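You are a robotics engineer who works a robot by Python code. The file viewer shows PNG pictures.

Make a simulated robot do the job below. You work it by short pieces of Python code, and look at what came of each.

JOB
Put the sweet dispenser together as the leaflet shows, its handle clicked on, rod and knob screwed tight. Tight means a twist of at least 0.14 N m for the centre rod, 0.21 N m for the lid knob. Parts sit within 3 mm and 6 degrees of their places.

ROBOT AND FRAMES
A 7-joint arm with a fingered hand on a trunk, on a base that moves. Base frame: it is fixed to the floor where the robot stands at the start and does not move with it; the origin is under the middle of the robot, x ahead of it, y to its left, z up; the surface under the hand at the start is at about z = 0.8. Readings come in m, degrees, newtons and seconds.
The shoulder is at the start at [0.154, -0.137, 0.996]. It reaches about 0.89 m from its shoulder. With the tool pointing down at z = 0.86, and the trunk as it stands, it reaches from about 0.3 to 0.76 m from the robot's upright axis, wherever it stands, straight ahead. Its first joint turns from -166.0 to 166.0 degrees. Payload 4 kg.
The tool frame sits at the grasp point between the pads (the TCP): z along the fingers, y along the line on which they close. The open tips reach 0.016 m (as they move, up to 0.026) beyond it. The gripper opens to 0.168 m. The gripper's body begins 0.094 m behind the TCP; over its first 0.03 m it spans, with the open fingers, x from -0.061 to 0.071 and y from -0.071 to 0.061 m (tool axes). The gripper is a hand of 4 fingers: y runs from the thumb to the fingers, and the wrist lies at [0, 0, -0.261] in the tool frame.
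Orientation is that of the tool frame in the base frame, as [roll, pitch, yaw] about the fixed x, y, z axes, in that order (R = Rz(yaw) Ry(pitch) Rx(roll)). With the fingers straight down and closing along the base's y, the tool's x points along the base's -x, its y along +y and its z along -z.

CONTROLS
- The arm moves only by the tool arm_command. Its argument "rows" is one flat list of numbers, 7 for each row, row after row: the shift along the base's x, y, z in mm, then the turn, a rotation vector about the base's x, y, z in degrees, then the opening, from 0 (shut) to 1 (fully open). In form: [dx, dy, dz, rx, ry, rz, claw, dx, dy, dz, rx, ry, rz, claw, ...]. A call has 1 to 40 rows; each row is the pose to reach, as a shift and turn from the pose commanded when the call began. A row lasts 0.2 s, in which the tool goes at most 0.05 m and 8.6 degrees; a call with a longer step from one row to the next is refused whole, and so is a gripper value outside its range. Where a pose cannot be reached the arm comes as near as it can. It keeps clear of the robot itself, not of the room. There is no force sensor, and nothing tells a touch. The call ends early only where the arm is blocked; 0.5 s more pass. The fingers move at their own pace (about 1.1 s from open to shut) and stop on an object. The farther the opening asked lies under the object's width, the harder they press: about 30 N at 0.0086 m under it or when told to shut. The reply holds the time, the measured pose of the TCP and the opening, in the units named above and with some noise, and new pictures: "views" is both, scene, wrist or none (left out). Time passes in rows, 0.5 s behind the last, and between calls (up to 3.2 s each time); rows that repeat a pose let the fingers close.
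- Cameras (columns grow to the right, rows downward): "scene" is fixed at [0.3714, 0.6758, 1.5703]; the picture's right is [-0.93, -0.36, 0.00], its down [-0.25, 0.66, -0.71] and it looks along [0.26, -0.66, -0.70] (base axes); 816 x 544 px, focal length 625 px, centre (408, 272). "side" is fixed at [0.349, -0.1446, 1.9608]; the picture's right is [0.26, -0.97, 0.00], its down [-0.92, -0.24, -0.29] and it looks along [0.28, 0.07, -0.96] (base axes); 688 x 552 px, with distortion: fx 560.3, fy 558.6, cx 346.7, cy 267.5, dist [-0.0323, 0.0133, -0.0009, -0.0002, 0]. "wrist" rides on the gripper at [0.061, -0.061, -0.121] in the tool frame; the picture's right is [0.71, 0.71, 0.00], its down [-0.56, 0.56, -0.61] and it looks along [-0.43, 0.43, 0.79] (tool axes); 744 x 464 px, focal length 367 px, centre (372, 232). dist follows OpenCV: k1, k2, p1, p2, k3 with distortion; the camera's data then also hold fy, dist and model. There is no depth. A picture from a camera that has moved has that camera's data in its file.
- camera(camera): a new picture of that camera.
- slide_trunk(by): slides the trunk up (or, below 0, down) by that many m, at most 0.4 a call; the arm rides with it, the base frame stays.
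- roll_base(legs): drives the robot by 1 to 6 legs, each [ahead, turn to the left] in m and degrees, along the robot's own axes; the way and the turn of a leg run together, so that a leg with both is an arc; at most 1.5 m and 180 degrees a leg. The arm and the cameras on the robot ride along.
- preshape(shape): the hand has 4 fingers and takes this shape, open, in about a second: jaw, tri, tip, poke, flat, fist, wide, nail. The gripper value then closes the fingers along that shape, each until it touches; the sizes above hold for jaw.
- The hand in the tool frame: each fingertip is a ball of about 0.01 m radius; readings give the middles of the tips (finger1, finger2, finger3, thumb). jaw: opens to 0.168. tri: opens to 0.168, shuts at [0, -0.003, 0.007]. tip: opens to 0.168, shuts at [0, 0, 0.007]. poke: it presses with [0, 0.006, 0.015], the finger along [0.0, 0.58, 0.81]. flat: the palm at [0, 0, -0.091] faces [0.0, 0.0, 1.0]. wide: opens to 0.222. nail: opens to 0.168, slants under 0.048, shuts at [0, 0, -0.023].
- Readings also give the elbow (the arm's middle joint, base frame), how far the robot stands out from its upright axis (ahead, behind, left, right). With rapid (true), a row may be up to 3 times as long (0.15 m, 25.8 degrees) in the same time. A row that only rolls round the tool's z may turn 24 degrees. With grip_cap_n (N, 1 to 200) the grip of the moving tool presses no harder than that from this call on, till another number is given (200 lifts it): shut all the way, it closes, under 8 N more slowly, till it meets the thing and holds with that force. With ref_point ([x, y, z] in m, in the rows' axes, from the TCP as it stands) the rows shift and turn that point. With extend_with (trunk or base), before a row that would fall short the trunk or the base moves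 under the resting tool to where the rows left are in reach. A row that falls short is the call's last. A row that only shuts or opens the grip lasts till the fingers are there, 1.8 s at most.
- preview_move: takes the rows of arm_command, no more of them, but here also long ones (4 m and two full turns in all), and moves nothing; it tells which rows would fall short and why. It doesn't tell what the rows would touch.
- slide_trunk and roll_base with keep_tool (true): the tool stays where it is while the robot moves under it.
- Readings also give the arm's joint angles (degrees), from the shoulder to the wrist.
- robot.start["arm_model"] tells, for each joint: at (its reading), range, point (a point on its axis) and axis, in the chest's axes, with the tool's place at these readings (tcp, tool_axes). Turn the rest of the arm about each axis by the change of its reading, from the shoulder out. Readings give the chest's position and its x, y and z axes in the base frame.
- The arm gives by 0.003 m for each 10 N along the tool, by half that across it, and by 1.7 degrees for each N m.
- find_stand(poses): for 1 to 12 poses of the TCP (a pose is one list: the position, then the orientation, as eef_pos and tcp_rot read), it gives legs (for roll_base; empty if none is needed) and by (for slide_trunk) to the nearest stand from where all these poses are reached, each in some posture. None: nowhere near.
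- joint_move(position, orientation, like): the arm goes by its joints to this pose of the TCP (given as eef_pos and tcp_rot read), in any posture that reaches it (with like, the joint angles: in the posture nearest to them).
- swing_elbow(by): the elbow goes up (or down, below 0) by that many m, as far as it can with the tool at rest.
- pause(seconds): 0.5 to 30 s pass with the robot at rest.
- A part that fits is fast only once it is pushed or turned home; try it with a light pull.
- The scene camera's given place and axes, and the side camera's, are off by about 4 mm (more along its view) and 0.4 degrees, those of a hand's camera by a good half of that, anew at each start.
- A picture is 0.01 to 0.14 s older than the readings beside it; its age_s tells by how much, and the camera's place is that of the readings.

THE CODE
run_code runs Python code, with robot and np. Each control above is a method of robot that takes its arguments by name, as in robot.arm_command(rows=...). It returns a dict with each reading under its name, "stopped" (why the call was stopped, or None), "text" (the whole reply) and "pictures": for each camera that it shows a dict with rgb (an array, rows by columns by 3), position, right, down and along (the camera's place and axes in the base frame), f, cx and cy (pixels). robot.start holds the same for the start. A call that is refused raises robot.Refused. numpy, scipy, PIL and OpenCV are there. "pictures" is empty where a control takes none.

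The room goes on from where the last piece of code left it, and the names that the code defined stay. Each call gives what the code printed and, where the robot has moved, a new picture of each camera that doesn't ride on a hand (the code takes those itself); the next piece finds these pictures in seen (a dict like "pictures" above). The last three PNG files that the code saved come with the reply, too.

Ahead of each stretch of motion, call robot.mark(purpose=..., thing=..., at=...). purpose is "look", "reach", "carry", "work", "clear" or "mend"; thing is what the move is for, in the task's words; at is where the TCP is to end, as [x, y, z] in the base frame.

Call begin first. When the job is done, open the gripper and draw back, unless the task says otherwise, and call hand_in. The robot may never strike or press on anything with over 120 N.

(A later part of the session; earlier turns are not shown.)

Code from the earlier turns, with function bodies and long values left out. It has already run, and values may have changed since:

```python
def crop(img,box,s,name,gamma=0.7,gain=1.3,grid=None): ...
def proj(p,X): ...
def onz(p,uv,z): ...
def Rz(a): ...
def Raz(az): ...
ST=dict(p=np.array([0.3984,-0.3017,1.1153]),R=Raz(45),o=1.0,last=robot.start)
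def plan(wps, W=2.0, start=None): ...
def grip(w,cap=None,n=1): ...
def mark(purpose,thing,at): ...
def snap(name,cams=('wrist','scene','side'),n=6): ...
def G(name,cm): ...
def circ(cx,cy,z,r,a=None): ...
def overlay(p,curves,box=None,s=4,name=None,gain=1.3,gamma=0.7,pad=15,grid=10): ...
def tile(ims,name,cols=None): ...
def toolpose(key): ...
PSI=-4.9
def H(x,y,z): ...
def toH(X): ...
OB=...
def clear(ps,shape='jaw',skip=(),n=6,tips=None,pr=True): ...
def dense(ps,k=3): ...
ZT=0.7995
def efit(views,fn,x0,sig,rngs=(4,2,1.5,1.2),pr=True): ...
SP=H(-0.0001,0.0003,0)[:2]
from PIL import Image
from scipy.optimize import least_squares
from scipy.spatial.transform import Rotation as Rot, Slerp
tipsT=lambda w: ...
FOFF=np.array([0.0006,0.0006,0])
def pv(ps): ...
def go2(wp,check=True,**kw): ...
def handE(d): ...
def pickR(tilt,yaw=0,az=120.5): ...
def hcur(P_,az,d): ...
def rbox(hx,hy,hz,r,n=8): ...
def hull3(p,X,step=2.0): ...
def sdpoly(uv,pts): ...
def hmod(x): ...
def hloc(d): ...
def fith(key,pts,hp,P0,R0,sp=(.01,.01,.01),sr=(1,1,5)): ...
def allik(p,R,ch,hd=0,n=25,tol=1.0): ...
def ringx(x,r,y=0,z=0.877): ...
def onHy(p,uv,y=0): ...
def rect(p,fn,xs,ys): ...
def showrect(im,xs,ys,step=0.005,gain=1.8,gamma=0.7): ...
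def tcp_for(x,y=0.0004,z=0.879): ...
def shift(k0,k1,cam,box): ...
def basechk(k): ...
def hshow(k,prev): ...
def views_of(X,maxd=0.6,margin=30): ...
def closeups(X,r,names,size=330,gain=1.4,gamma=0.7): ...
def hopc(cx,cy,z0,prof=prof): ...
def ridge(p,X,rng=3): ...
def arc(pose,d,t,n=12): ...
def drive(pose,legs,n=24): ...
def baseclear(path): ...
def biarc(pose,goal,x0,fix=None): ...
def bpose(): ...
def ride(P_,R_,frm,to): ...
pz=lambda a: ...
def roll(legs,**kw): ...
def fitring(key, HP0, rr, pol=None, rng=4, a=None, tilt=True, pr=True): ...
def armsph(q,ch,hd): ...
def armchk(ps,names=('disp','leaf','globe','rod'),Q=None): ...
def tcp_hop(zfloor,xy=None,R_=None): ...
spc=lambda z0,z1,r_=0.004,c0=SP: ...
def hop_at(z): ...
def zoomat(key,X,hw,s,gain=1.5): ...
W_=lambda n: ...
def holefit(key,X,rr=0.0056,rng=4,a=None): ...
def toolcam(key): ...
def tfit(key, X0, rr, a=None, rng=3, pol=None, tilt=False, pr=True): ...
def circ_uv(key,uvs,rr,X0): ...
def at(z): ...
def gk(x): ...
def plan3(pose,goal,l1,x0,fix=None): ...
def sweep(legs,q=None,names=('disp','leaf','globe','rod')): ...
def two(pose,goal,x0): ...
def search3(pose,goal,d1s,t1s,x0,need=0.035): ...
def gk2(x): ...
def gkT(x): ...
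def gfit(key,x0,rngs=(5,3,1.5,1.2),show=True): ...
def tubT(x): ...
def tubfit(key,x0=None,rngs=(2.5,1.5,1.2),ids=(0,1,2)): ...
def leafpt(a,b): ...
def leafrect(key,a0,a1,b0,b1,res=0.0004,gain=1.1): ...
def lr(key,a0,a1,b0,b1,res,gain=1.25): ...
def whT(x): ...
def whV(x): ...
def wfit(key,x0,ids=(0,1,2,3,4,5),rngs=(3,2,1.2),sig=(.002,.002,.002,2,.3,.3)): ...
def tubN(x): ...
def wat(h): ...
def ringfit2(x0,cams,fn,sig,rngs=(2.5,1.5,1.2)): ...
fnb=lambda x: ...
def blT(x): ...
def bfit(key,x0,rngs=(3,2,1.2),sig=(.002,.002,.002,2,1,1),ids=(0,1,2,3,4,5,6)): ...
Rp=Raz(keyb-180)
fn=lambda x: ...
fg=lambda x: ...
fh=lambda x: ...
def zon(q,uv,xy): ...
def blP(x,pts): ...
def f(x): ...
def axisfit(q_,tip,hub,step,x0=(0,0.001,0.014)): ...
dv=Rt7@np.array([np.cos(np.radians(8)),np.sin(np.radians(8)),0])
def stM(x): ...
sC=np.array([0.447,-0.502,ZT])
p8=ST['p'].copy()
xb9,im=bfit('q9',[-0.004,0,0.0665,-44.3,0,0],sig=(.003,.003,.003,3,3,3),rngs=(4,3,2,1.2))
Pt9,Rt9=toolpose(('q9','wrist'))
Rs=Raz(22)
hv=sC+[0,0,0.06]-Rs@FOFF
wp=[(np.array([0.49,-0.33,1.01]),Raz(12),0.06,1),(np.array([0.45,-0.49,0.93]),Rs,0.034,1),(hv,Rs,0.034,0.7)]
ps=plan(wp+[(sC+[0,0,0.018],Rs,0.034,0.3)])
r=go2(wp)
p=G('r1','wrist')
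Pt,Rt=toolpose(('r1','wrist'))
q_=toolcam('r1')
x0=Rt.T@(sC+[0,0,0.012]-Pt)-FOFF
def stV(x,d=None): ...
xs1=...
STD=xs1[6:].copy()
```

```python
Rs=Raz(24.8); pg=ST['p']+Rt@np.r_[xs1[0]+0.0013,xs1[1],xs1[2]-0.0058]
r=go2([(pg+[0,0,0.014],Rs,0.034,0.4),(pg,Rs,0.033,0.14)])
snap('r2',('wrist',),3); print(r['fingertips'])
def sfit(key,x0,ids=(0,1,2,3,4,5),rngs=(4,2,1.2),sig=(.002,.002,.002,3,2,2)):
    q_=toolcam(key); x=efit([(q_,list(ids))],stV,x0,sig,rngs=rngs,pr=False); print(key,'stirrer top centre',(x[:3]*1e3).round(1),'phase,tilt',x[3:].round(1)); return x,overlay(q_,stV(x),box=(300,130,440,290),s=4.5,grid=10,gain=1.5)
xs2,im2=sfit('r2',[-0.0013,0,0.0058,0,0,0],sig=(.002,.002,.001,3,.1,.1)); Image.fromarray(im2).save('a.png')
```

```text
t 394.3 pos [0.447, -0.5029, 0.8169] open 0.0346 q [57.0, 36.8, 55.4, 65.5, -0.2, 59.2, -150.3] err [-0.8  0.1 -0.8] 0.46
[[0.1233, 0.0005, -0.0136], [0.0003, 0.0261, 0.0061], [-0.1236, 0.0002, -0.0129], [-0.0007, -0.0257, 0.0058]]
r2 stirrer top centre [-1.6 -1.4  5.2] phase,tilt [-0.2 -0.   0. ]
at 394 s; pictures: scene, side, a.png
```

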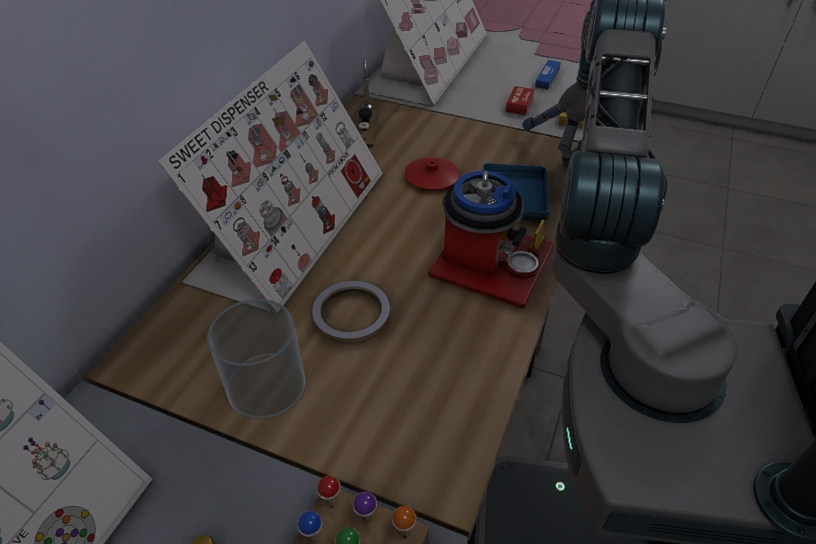

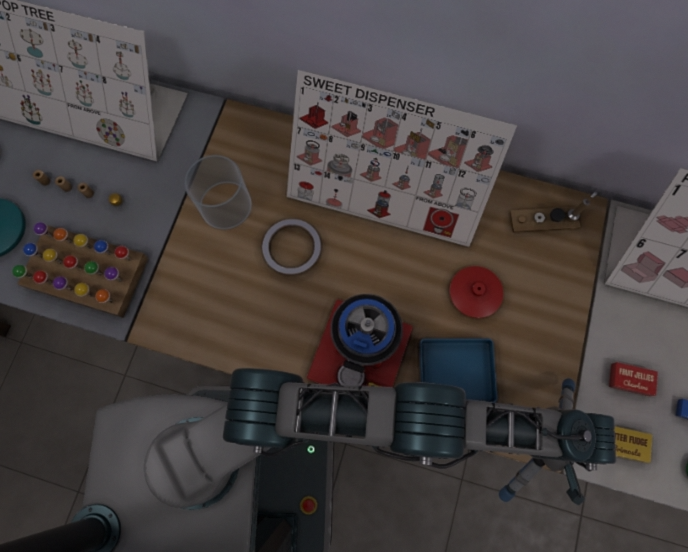

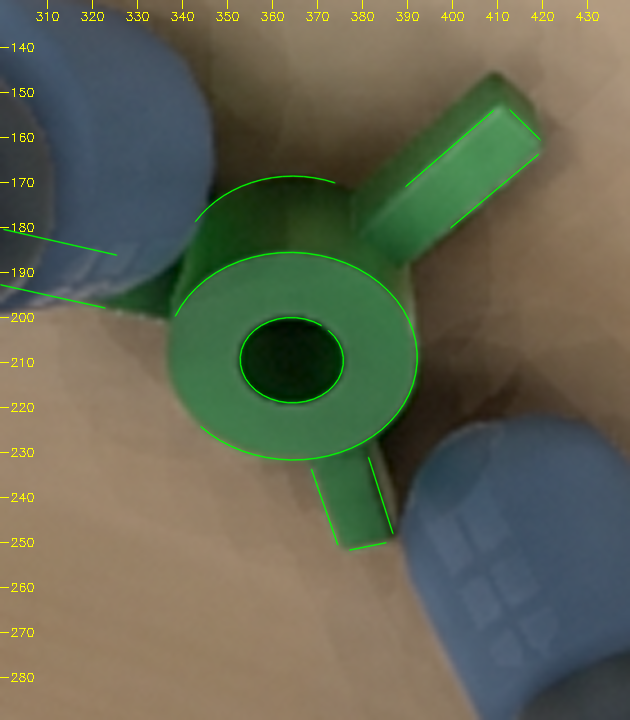

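```python
r=grip(0.010,cap=7,n=2)
snap('r3',('wrist',),3)
mark('carry','green stirrer',np.r_[SP,0.98])
p0=ST['p'].copy()
r=go2([(p0+[0,0,0.007],None,None,0.1),(p0+[0,0,0.025],None,None,0.25)])
snap('r4',('wrist',),4); print(r['fingertips'])
xs3,im3=sfit('r3',xs2+[0,0.001,0,0,0,0],rngs=(5,3,1.2)); xs4,im4=sfit('r4',xs3,rngs=(4,2,1.2)); tile([im3,im4],'a.png')
```

```text
t 395.5 pos [0.4469, -0.5032, 0.8164] rot [179.9, 0.1, 160.2] open 0.0209 q [57.0, 36.7, 55.4, 65.5, -0.2, 59.1, -150.4] stopped None err mm [-0.9 -0.2 -1.3] deg 0.42
tips [[0.1112, 0.0, -0.0024], [-0.0005, 0.0165, 0.0051], [-0.1116, 0.0008, -0.0021], [0.0001, -0.0185, 0.0058]]
t 397.0 pos [0.4472, -0.5019, 0.8414] open 0.0209 q [57.3, 36.4, 52.7, 65.2, -0.3, 62.1, -150.2] err [-0.6  1.1 -1.3] 0.46
[[0.0986, -0.0005, 0.0056], [-0.0003, 0.0177, 0.0058], [-0.0973, 0.0002, 0.0054], [-0.0005, -0.0172, 0.0049]]
r3 stirrer top centre [-2.3 -0.7  6. ] phase,tilt [-0.7  0.4  0.9]
r4 stirrer top centre [-2.5 -0.7  6.4] phase,tilt [0.6 0.2 0.3]
at 397 s; pictures: scene, side, a.png
```

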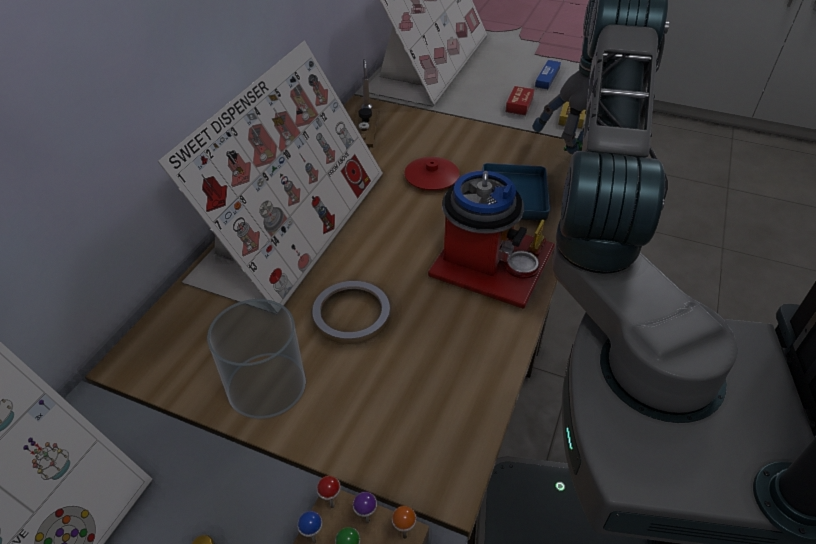

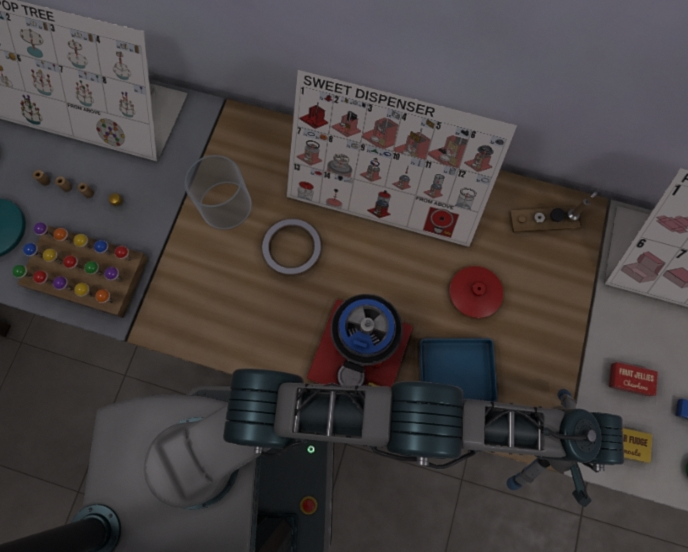

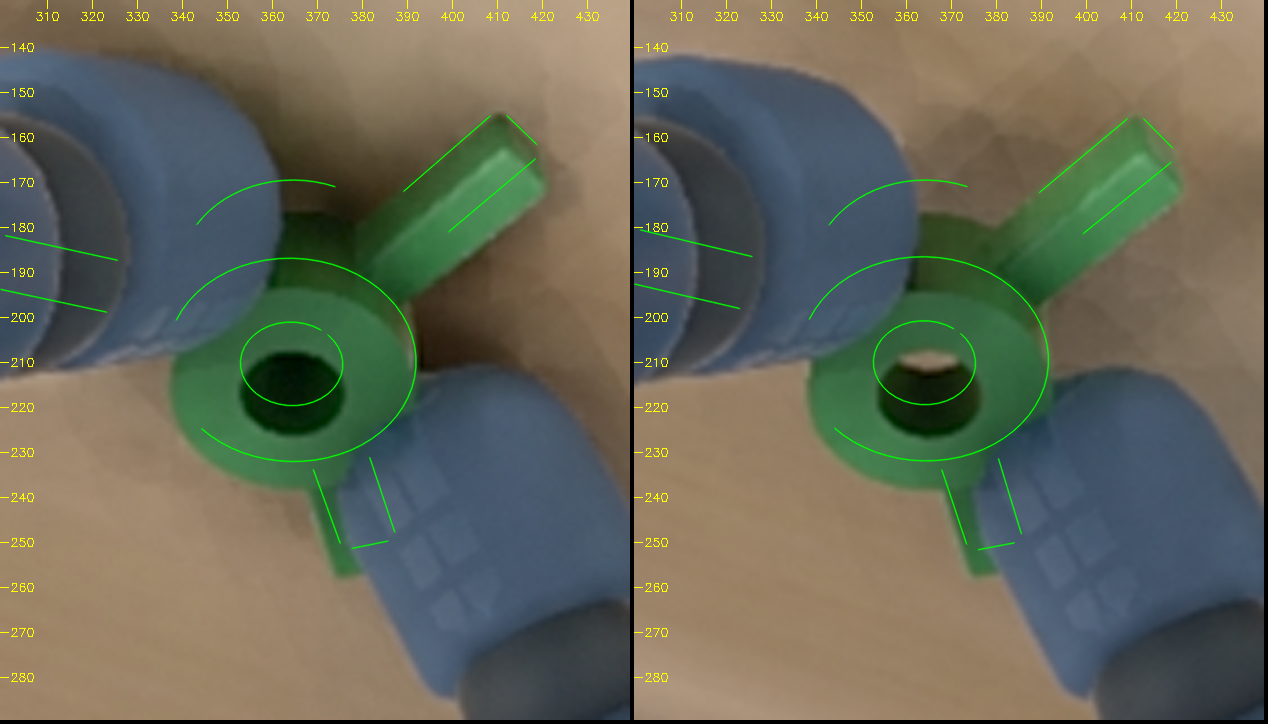

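```python
q_=toolcam('r4'); rh,hh,dt,ra_,wa=STD
def stP(x,pts): return np.array(x[:3])+np.array(pts)@(Rot.from_rotvec(np.radians([x[4],x[5],0])).as_matrix()@Rz(x[3])).T
mp=[(0,0,0),(ra_,-wa/2,dt),(ra_,wa/2,dt),(ra_,-wa/2,hh),tuple(Rz(120)@[ra_,wa/2,dt])]; uvp=np.array([(365.2,217.3),(412.3,163.3),(421.3,171),(411,155.3),(374.5,257.7)])
def f(x): return np.r_[(proj(q_,stP(x,mp))-uvp).ravel(),sdpoly(proj(q_,stP(x,circ(0,0,0,rh))),[(337.7,216),(392.6,214),(362,238.2),(368,194)]),sdpoly(proj(q_,stP(x,circ(0,0,hh,rh))),[(368,177)]),sdpoly(proj(q_,stP(x,circ(0,0,hh,0.0046))),[(365,212)])]
s=least_squares(f,[-0.002,0,0.002,0,0,0],x_scale=[.001]*3+[1]*3); print(s.x.round(4),s.fun.round(1))
xs4,im4=sfit('r4',s.x,rngs=(1.5,1.2),sig=(.001,.001,.001,2,2,2)); Image.fromarray(im4).save('a.png')
print('bore bottom',(stP(xs4,[(0,0,hh)])[0]*1e3).round(1))
```

```text
[-0.0048  0.0024  0.0068  1.2261 -0.9223 -1.3654] [ 0.3  0.  -0.3 -0.6  0.1  1.3 -0.6 -0.5 -0.1  1.6  0.7  0.2 -0.4 -0.   0.7  3.1]
r4 stirrer top centre [-4.6  1.9  6. ] phase,tilt [1.2 0.1 0.1]
bore bottom [-4.5  1.9 19.6]
at 397 s; pictures: a.png
```

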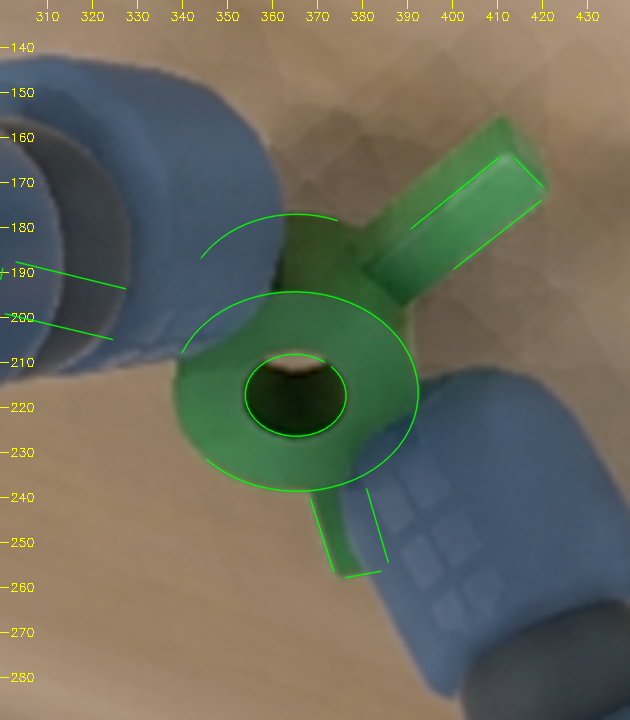

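```python
HPs=np.array([-0.0029,0.0002,0.016]); Rp=Raz(11.3)
hv=np.r_[SP,1.019]-Rp@(HPs+FOFF)+np.array([0.0005,-0.001,0.001])
wp=[(np.array([0.465,-0.47,0.93]),Raz(22),None,0.55),(np.array([0.52,-0.29,1.035]),Raz(15),None,0.65),(hv,Rp,None,0.5)]
ps=plan(wp); armchk(ps); clear(dense(ps),n=4,tips=np.array(r['fingertips']))
r=go2(wp)
snap('r5',n=6); p=G('r5','wrist'); print(r['fingertips'])
xs5,im5=sfit('r5',xs4,rngs=(2,1.2),sig=(.001,.001,.001,2,2,2))
tile([crop(p['rgb'],(310,120,430,270),5.5,None,grid=10,gain=1.4),overlay(p,spc(0.975,0.9865,0.0042)+[circ(*SP,0.988,0.003),circ(*SP,0.9615,0.012)],box=(310,120,430,270),s=5.5)],'a.png')
crop(p['rgb'],(220,10,520,270),3,'b.png',grid=20,gain=1.4);
```

```text
arm: {'disp': (125, 21, 5), 'leaf': (377, 21, 3), 'globe': (265, 21, 5), 'rod': (563, 21, 15)} ik err 0.0 margin [107.  77.  66.  31.  84.  39.  22.] end [  14.   58.  -11.  116.   -0.   74. -114.]
clear: table 29.1(r0,f1), spindle 31.9(r60,f1), apron 53.6(r0,f1), bluetab 55.1(r65,f3)
t 401.8 pos [0.5519, -0.1256, 1.0359] open 0.0208 q [13.4, 58.4, -10.5, 116.3, -0.4, 74.4, -114.7] err [-1.1  1.8 -0.1] 0.33
[[0.0986, -0.0005, 0.0056], [0.0004, 0.0175, 0.0048], [-0.0973, 0.0002, 0.0054], [0.001, -0.0178, 0.0065]]
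r5 stirrer top centre [-4.4  1.3  5.4] phase,tilt [ 1.1 -0.4  0.3]
at 402 s; pictures: scene, side, a.png, b.png
```

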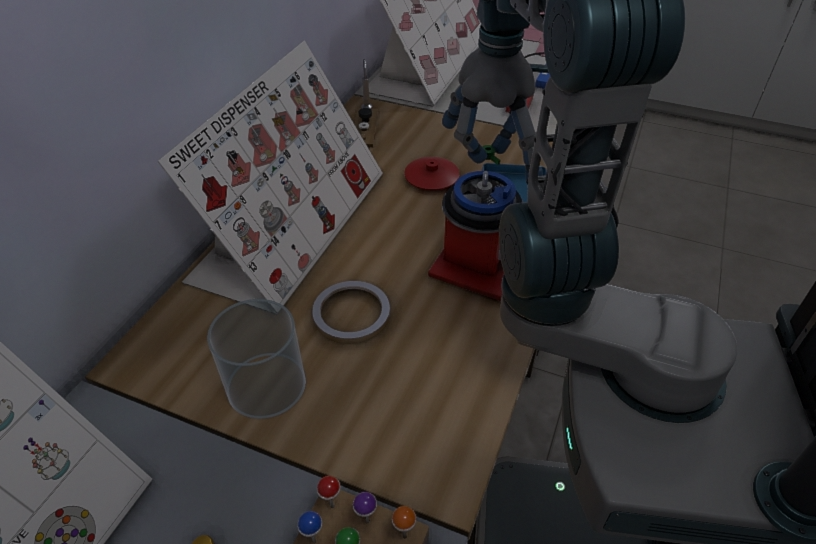

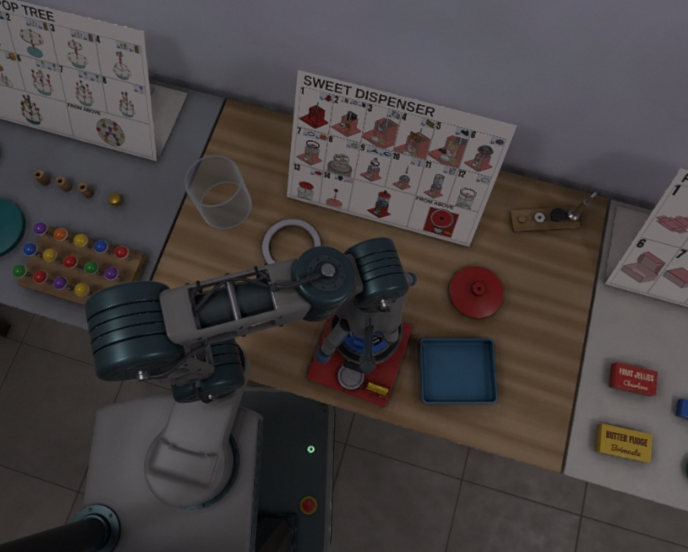

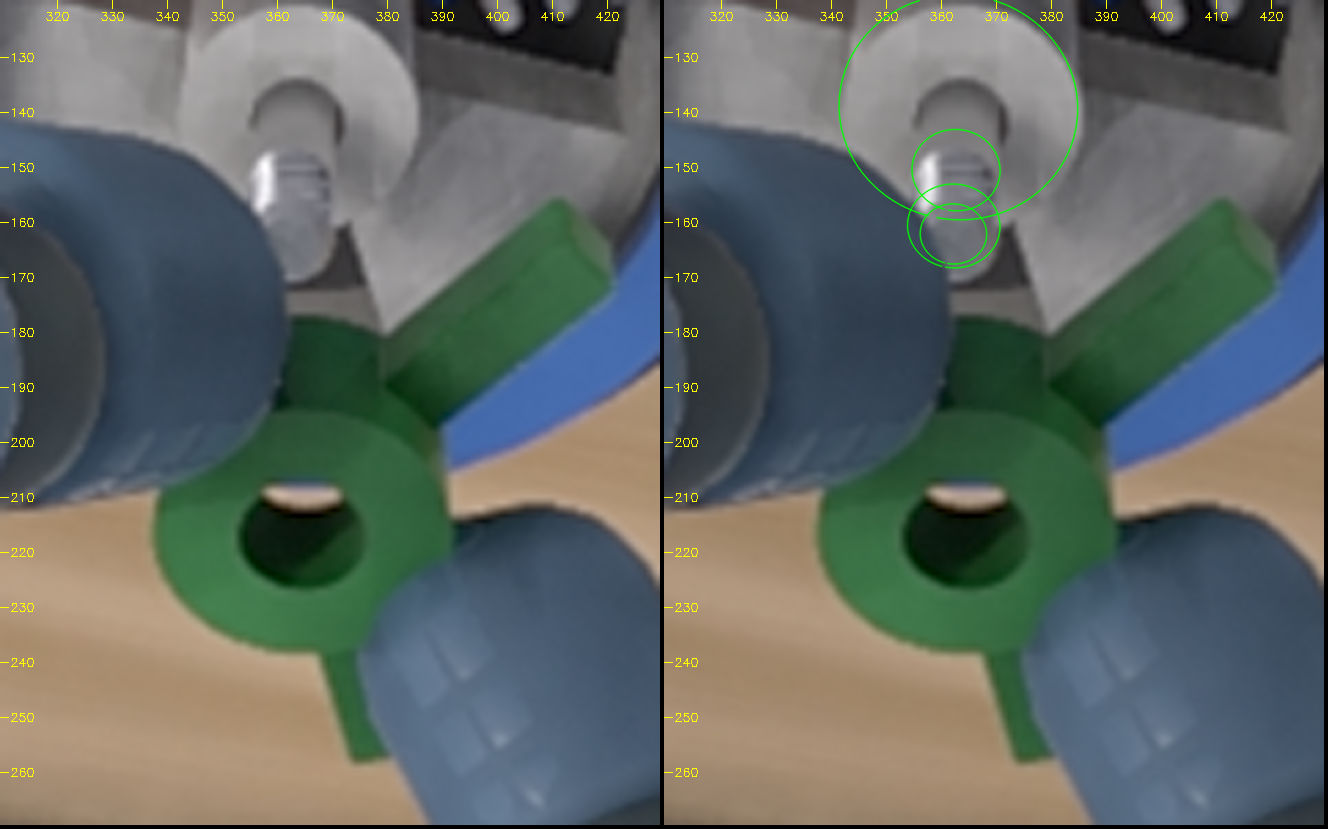

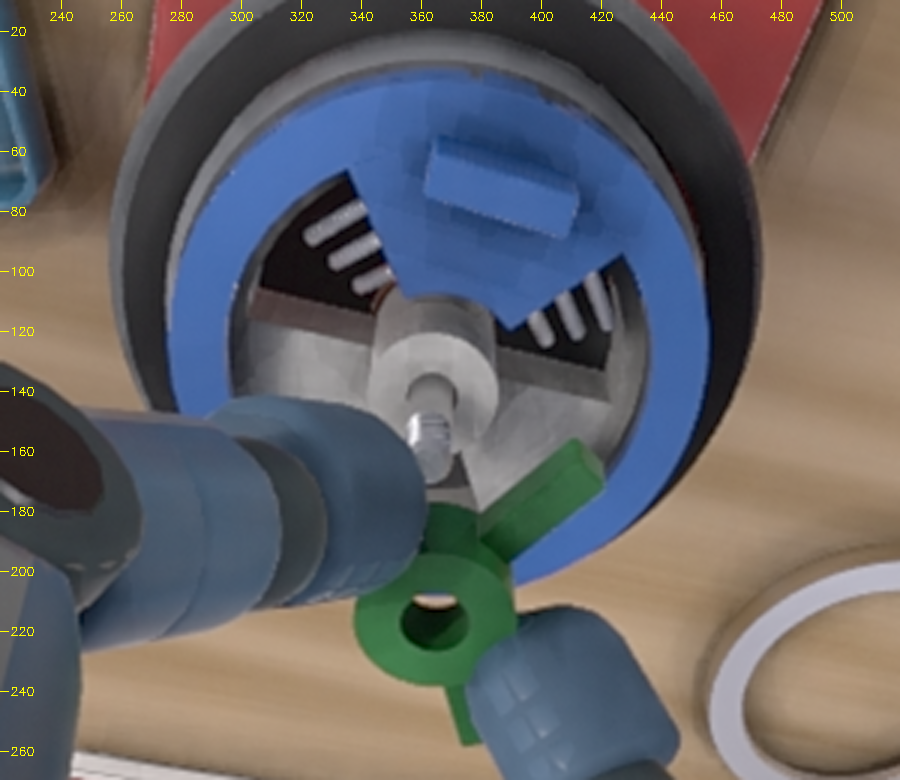

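```python
snap('r6',cams=('wrist','scene','side'))
p=G('r6','wrist'); print(p['rgb'].shape)
tc=toolcam('r6'); Pt,Rt=toolpose(('r6','wrist')); print(Pt,Rt,FOFF,tc['position'])
crop(p['rgb'],(300,100,430,270),6,'a.png',grid=10)
Image.fromarray(p['rgb'].astype(np.uint8)).save('b.png')
```

```text
(464, 744, 3)
[ 0.55278228 -0.12433325  1.03673942] [[-0.83534467  0.54975233  0.00237082]
 [ 0.54973408  0.83532412  0.00303388]
 [-0.00026103  0.00378593 -1.00003204]] [0.0006 0.0006 0.    ] [ 0.05936868 -0.05832464 -0.11649399]
at 402 s; pictures: a.png, b.png
```

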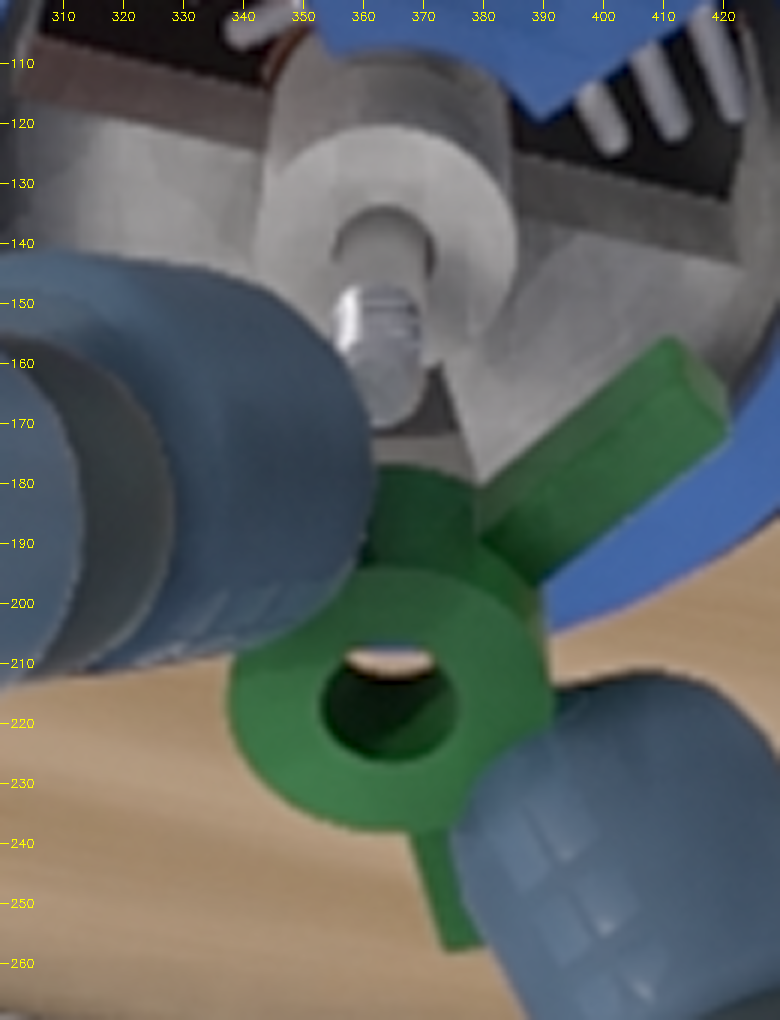

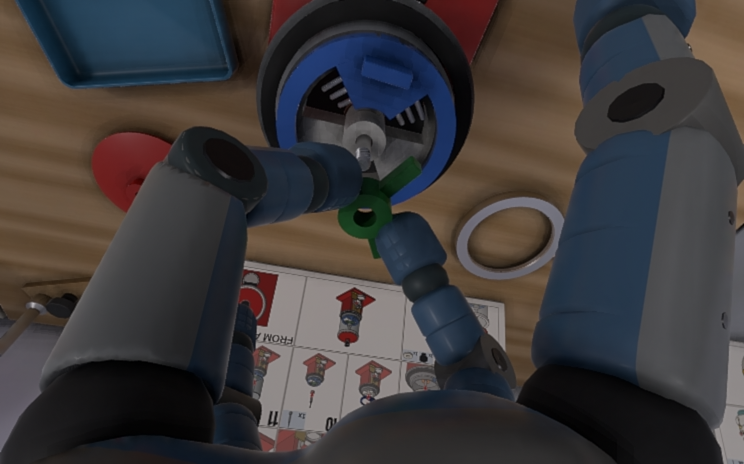

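```python
tc=toolcam('r6')
for z in (0.047,0.0487,0.050): print(z,(onz(tc,np.array([362.5,164.0]),z)*1e3).round(1),(onz(tc,np.array([363.5,141.5]),z+0.0265)*1e3).round(1))
x,im=bfit('r6',[-0.003,0,0.081,-30,0,0]); Image.fromarray(im).save('a.png')
x2,im2=sfit('r6',[-0.0029,0.0002,0.0027,xs5[3],0,0]); Image.fromarray(im2).save('b.png')
print(xs5)
print(ST['last']['fingertips'])
```

```text
0.047 [-3.7 -1.6 47. ] [-3.8 -1.6 73.5]
0.0487 [-4.4 -1.  48.7] [-4.3 -1.1 75.2]
0.05 [-4.9 -0.5 50. ] [-4.8 -0.7 76.5]
r6 ring top centre [-2.3 -1.3 79.6] phase,tilt [-28.8   0.6   0.1]
r6 stirrer top centre [-3.7  0.7  3.9] phase,tilt [ 0.7 -0.4  0.8]
[-0.00435245  0.00133748  0.00535564  1.09133271 -0.36222175  0.28229676]
[[0.0986, -0.0005, 0.0056], [0.0004, 0.0175, 0.0048], [-0.0973, 0.0002, 0.0054], [0.001, -0.0178, 0.0065]]
at 402 s; pictures: a.png, b.png
```

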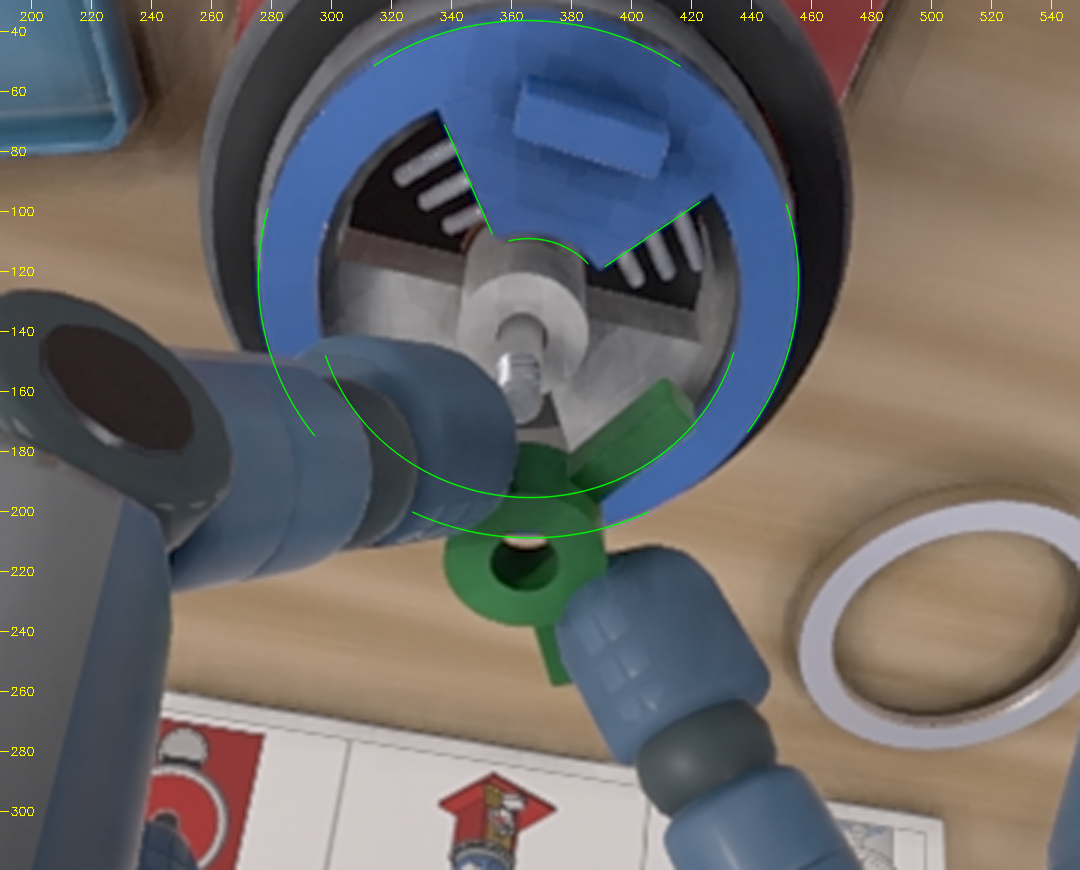

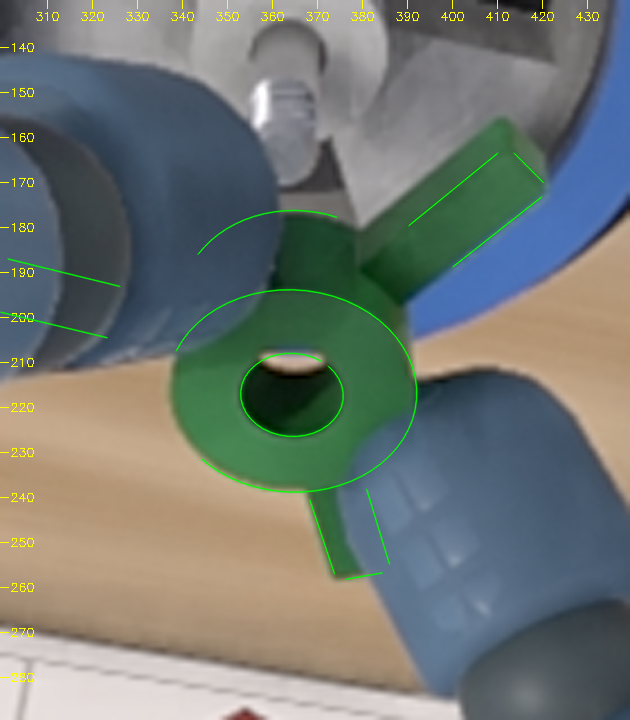

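```python
d=Rt@np.array([-0.0003,-0.0021,0]); d[2]=0
p1=ST['p']+d+np.array([0,0,-0.024])
mark('carry','green stirrer',[p1[0],p1[1],0.9775])
r=go2([(ST['p']+d+[0,0,-0.008],None,None,0.2),(p1,None,None,0.2)])
snap('r7',cams=('wrist',))
x,im=bfit('r7',[-0.002,0.0005,0.0556,-29,0,0]); Image.fromarray(im).save('a.png')
x2,im2=sfit('r7',[-0.0035,0.0006,0.0037,xs5[3],0,0]); 
crop(G('r7','wrist')['rgb'],(300,120,430,270),6,'b.png',grid=10);
```

```text
t 403.0 pos [0.5516, -0.1272, 1.0105] open 0.0207 q [13.5, 58.9, -9.2, 120.0, -0.4, 69.4, -115.2] err [-0.5  2.1 -1.5] 0.37
r7 ring top centre [-2.7  1.2 55.3] phase,tilt [-28.8   0.3   0.1]
r7 stirrer top centre [-3.5  0.5  3.7] phase,tilt [0.5 0.  1.3]
at 403 s; pictures: scene, side, a.png, b.png
```

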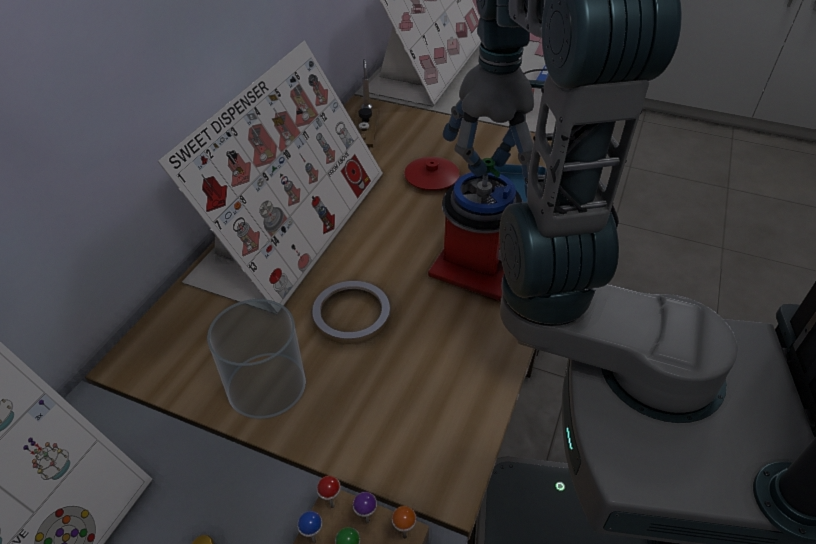

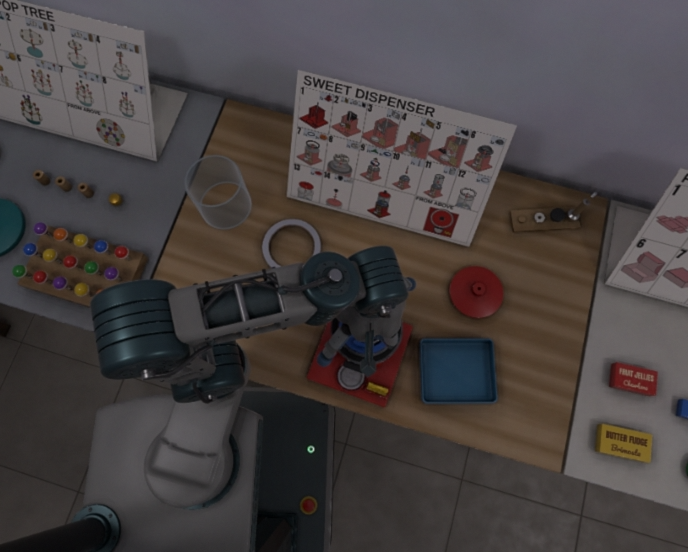

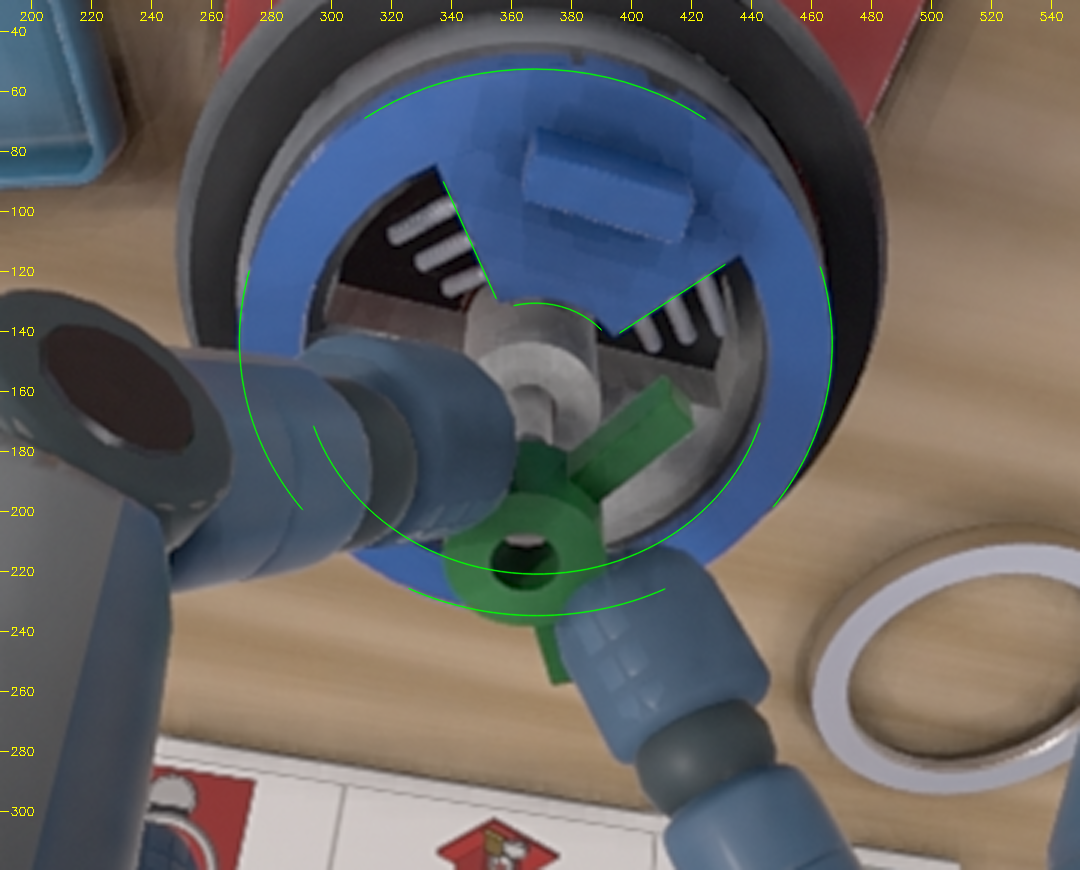

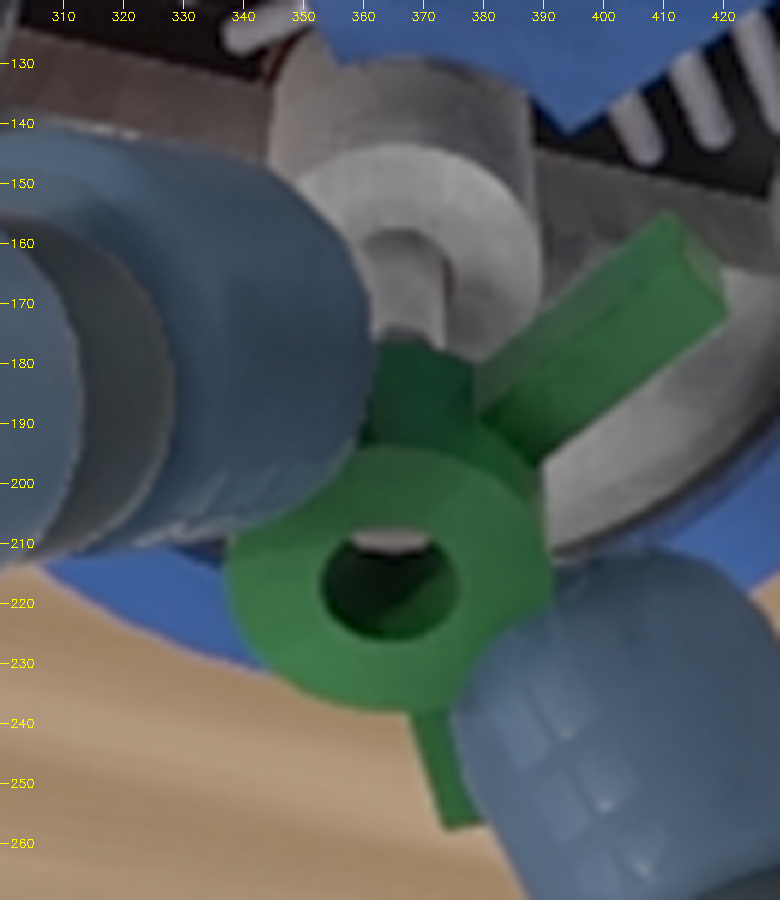

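```python
d=Rt@np.array([-0.0003,0.0002,0]); d[2]=0
p1=ST['p']+d+np.array([0,0,-0.019])
r=go2([(p1,None,None,0.09)])
snap('r8',cams=('wrist',))
x,im=bfit('r8',[-0.0025,0.001,0.0363,-29,0,0]); Image.fromarray(im).save('a.png')
x2,im2=sfit('r8',[-0.0035,0.0006,0.0037,xs5[3],0,0]); 
crop(G('r8','wrist')['rgb'],(300,120,430,270),6,'b.png',grid=10);
```

```text
t 404.7 pos [0.552, -0.1291, 0.9919] open 0.0207 q [13.3, 58.9, -7.8, 122.5, -0.4, 65.4, -115.2] err [-0.5  0.2 -1.1] 0.37
r8 ring top centre [-1.5  0.9 36.1] phase,tilt [-28.8   0.4  -0.1]
r8 stirrer top centre [-3.6  0.6  3.7] phase,tilt [ 0.5 -0.4  0.5]
at 405 s; pictures: scene, side, a.png, b.png
```

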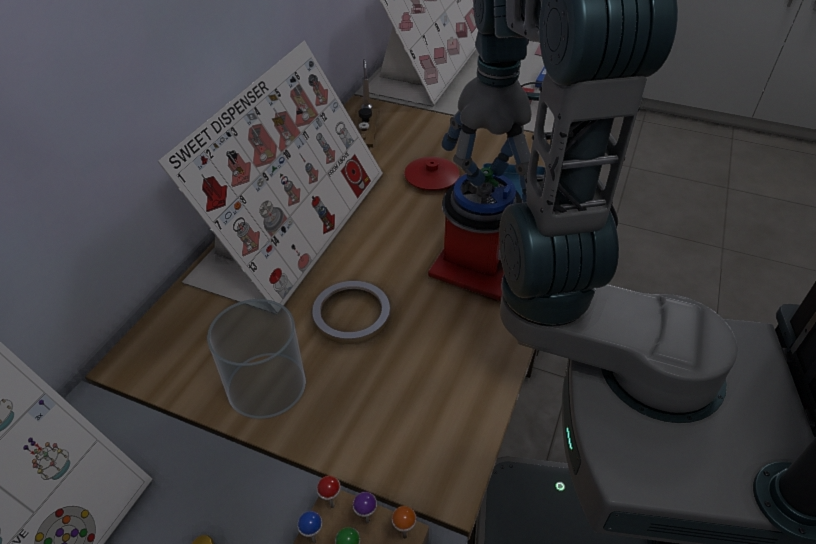

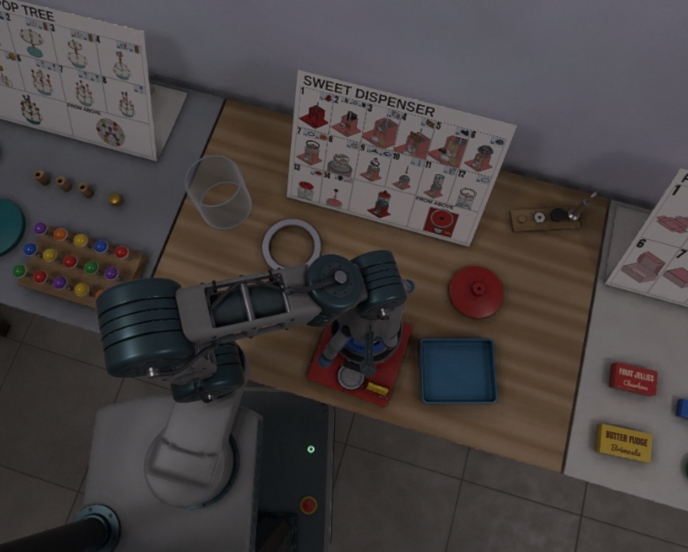

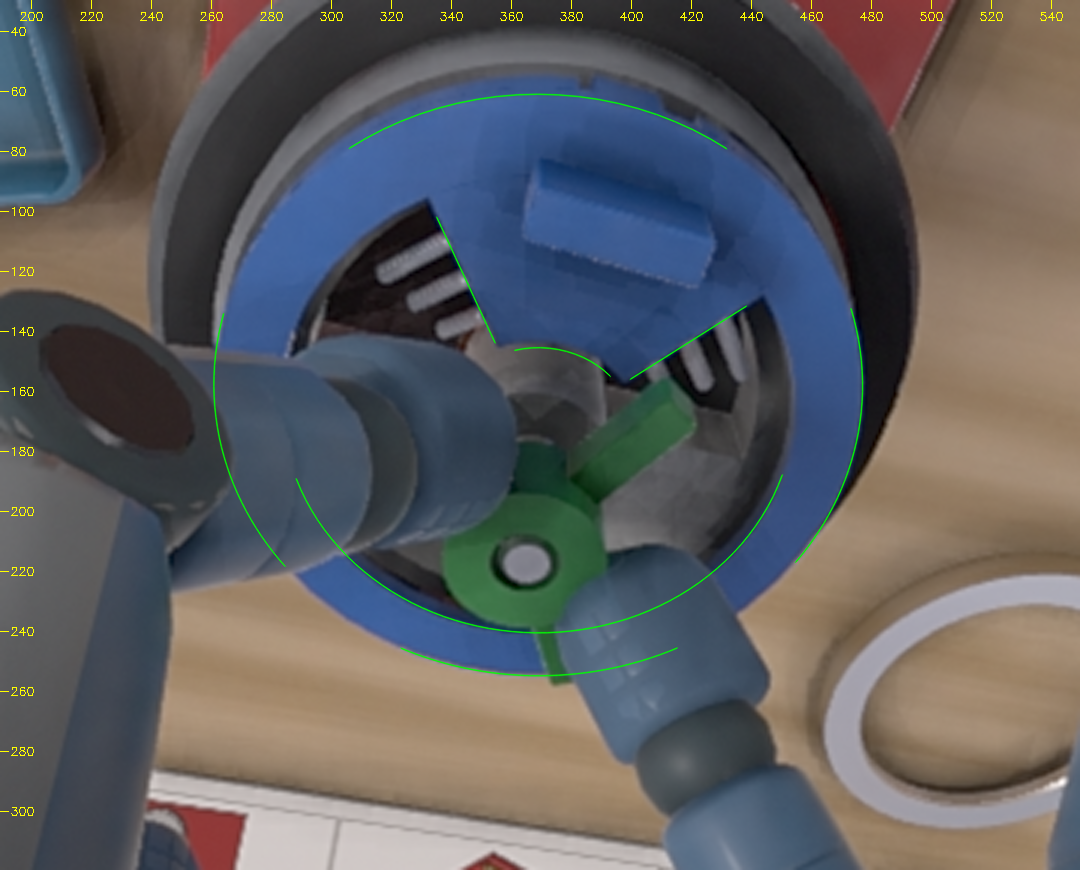

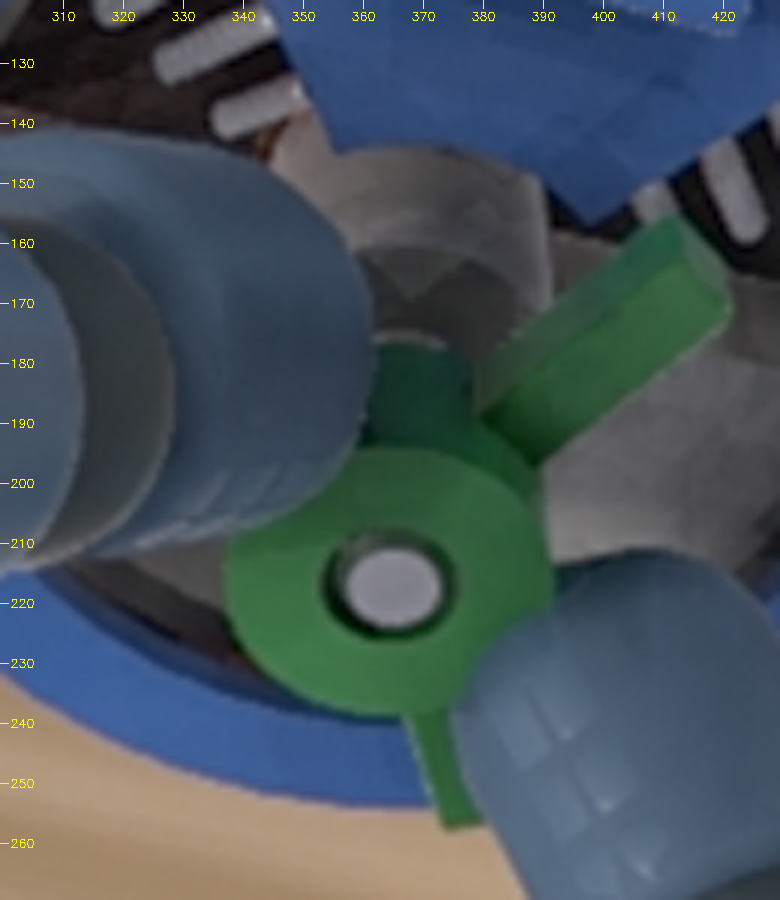

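```python
p1=ST['p']+np.array([-0.0002,0.0002,-0.0137])
r=go2([(p1,None,None,0.08)])
snap('r9',cams=('wrist',))
x,im=bfit('r9',[-0.002,0.001,0.0226,-29,0,0]); Image.fromarray(im).save('a.png')
x2,im2=sfit('r9',[-0.0035,0.0006,0.0037,xs5[3],0,0]); 
crop(G('r9','wrist')['rgb'],(300,120,430,270),6,'b.png',grid=10);
```

```text
t 406.0 pos [0.5513, -0.1282, 0.9791] open 0.0207 q [13.3, 58.9, -6.8, 124.2, -0.3, 62.8, -115.2] err [-1.   0.9 -0.2] 0.36
r9 ring top centre [-1.2  1.1 23.5] phase,tilt [-28.7   0.5   0. ]
r9 stirrer top centre [-3.8  0.8  4.2] phase,tilt [ 1.9 -0.3  0.6]
at 406 s; pictures: scene, side, a.png, b.png
```

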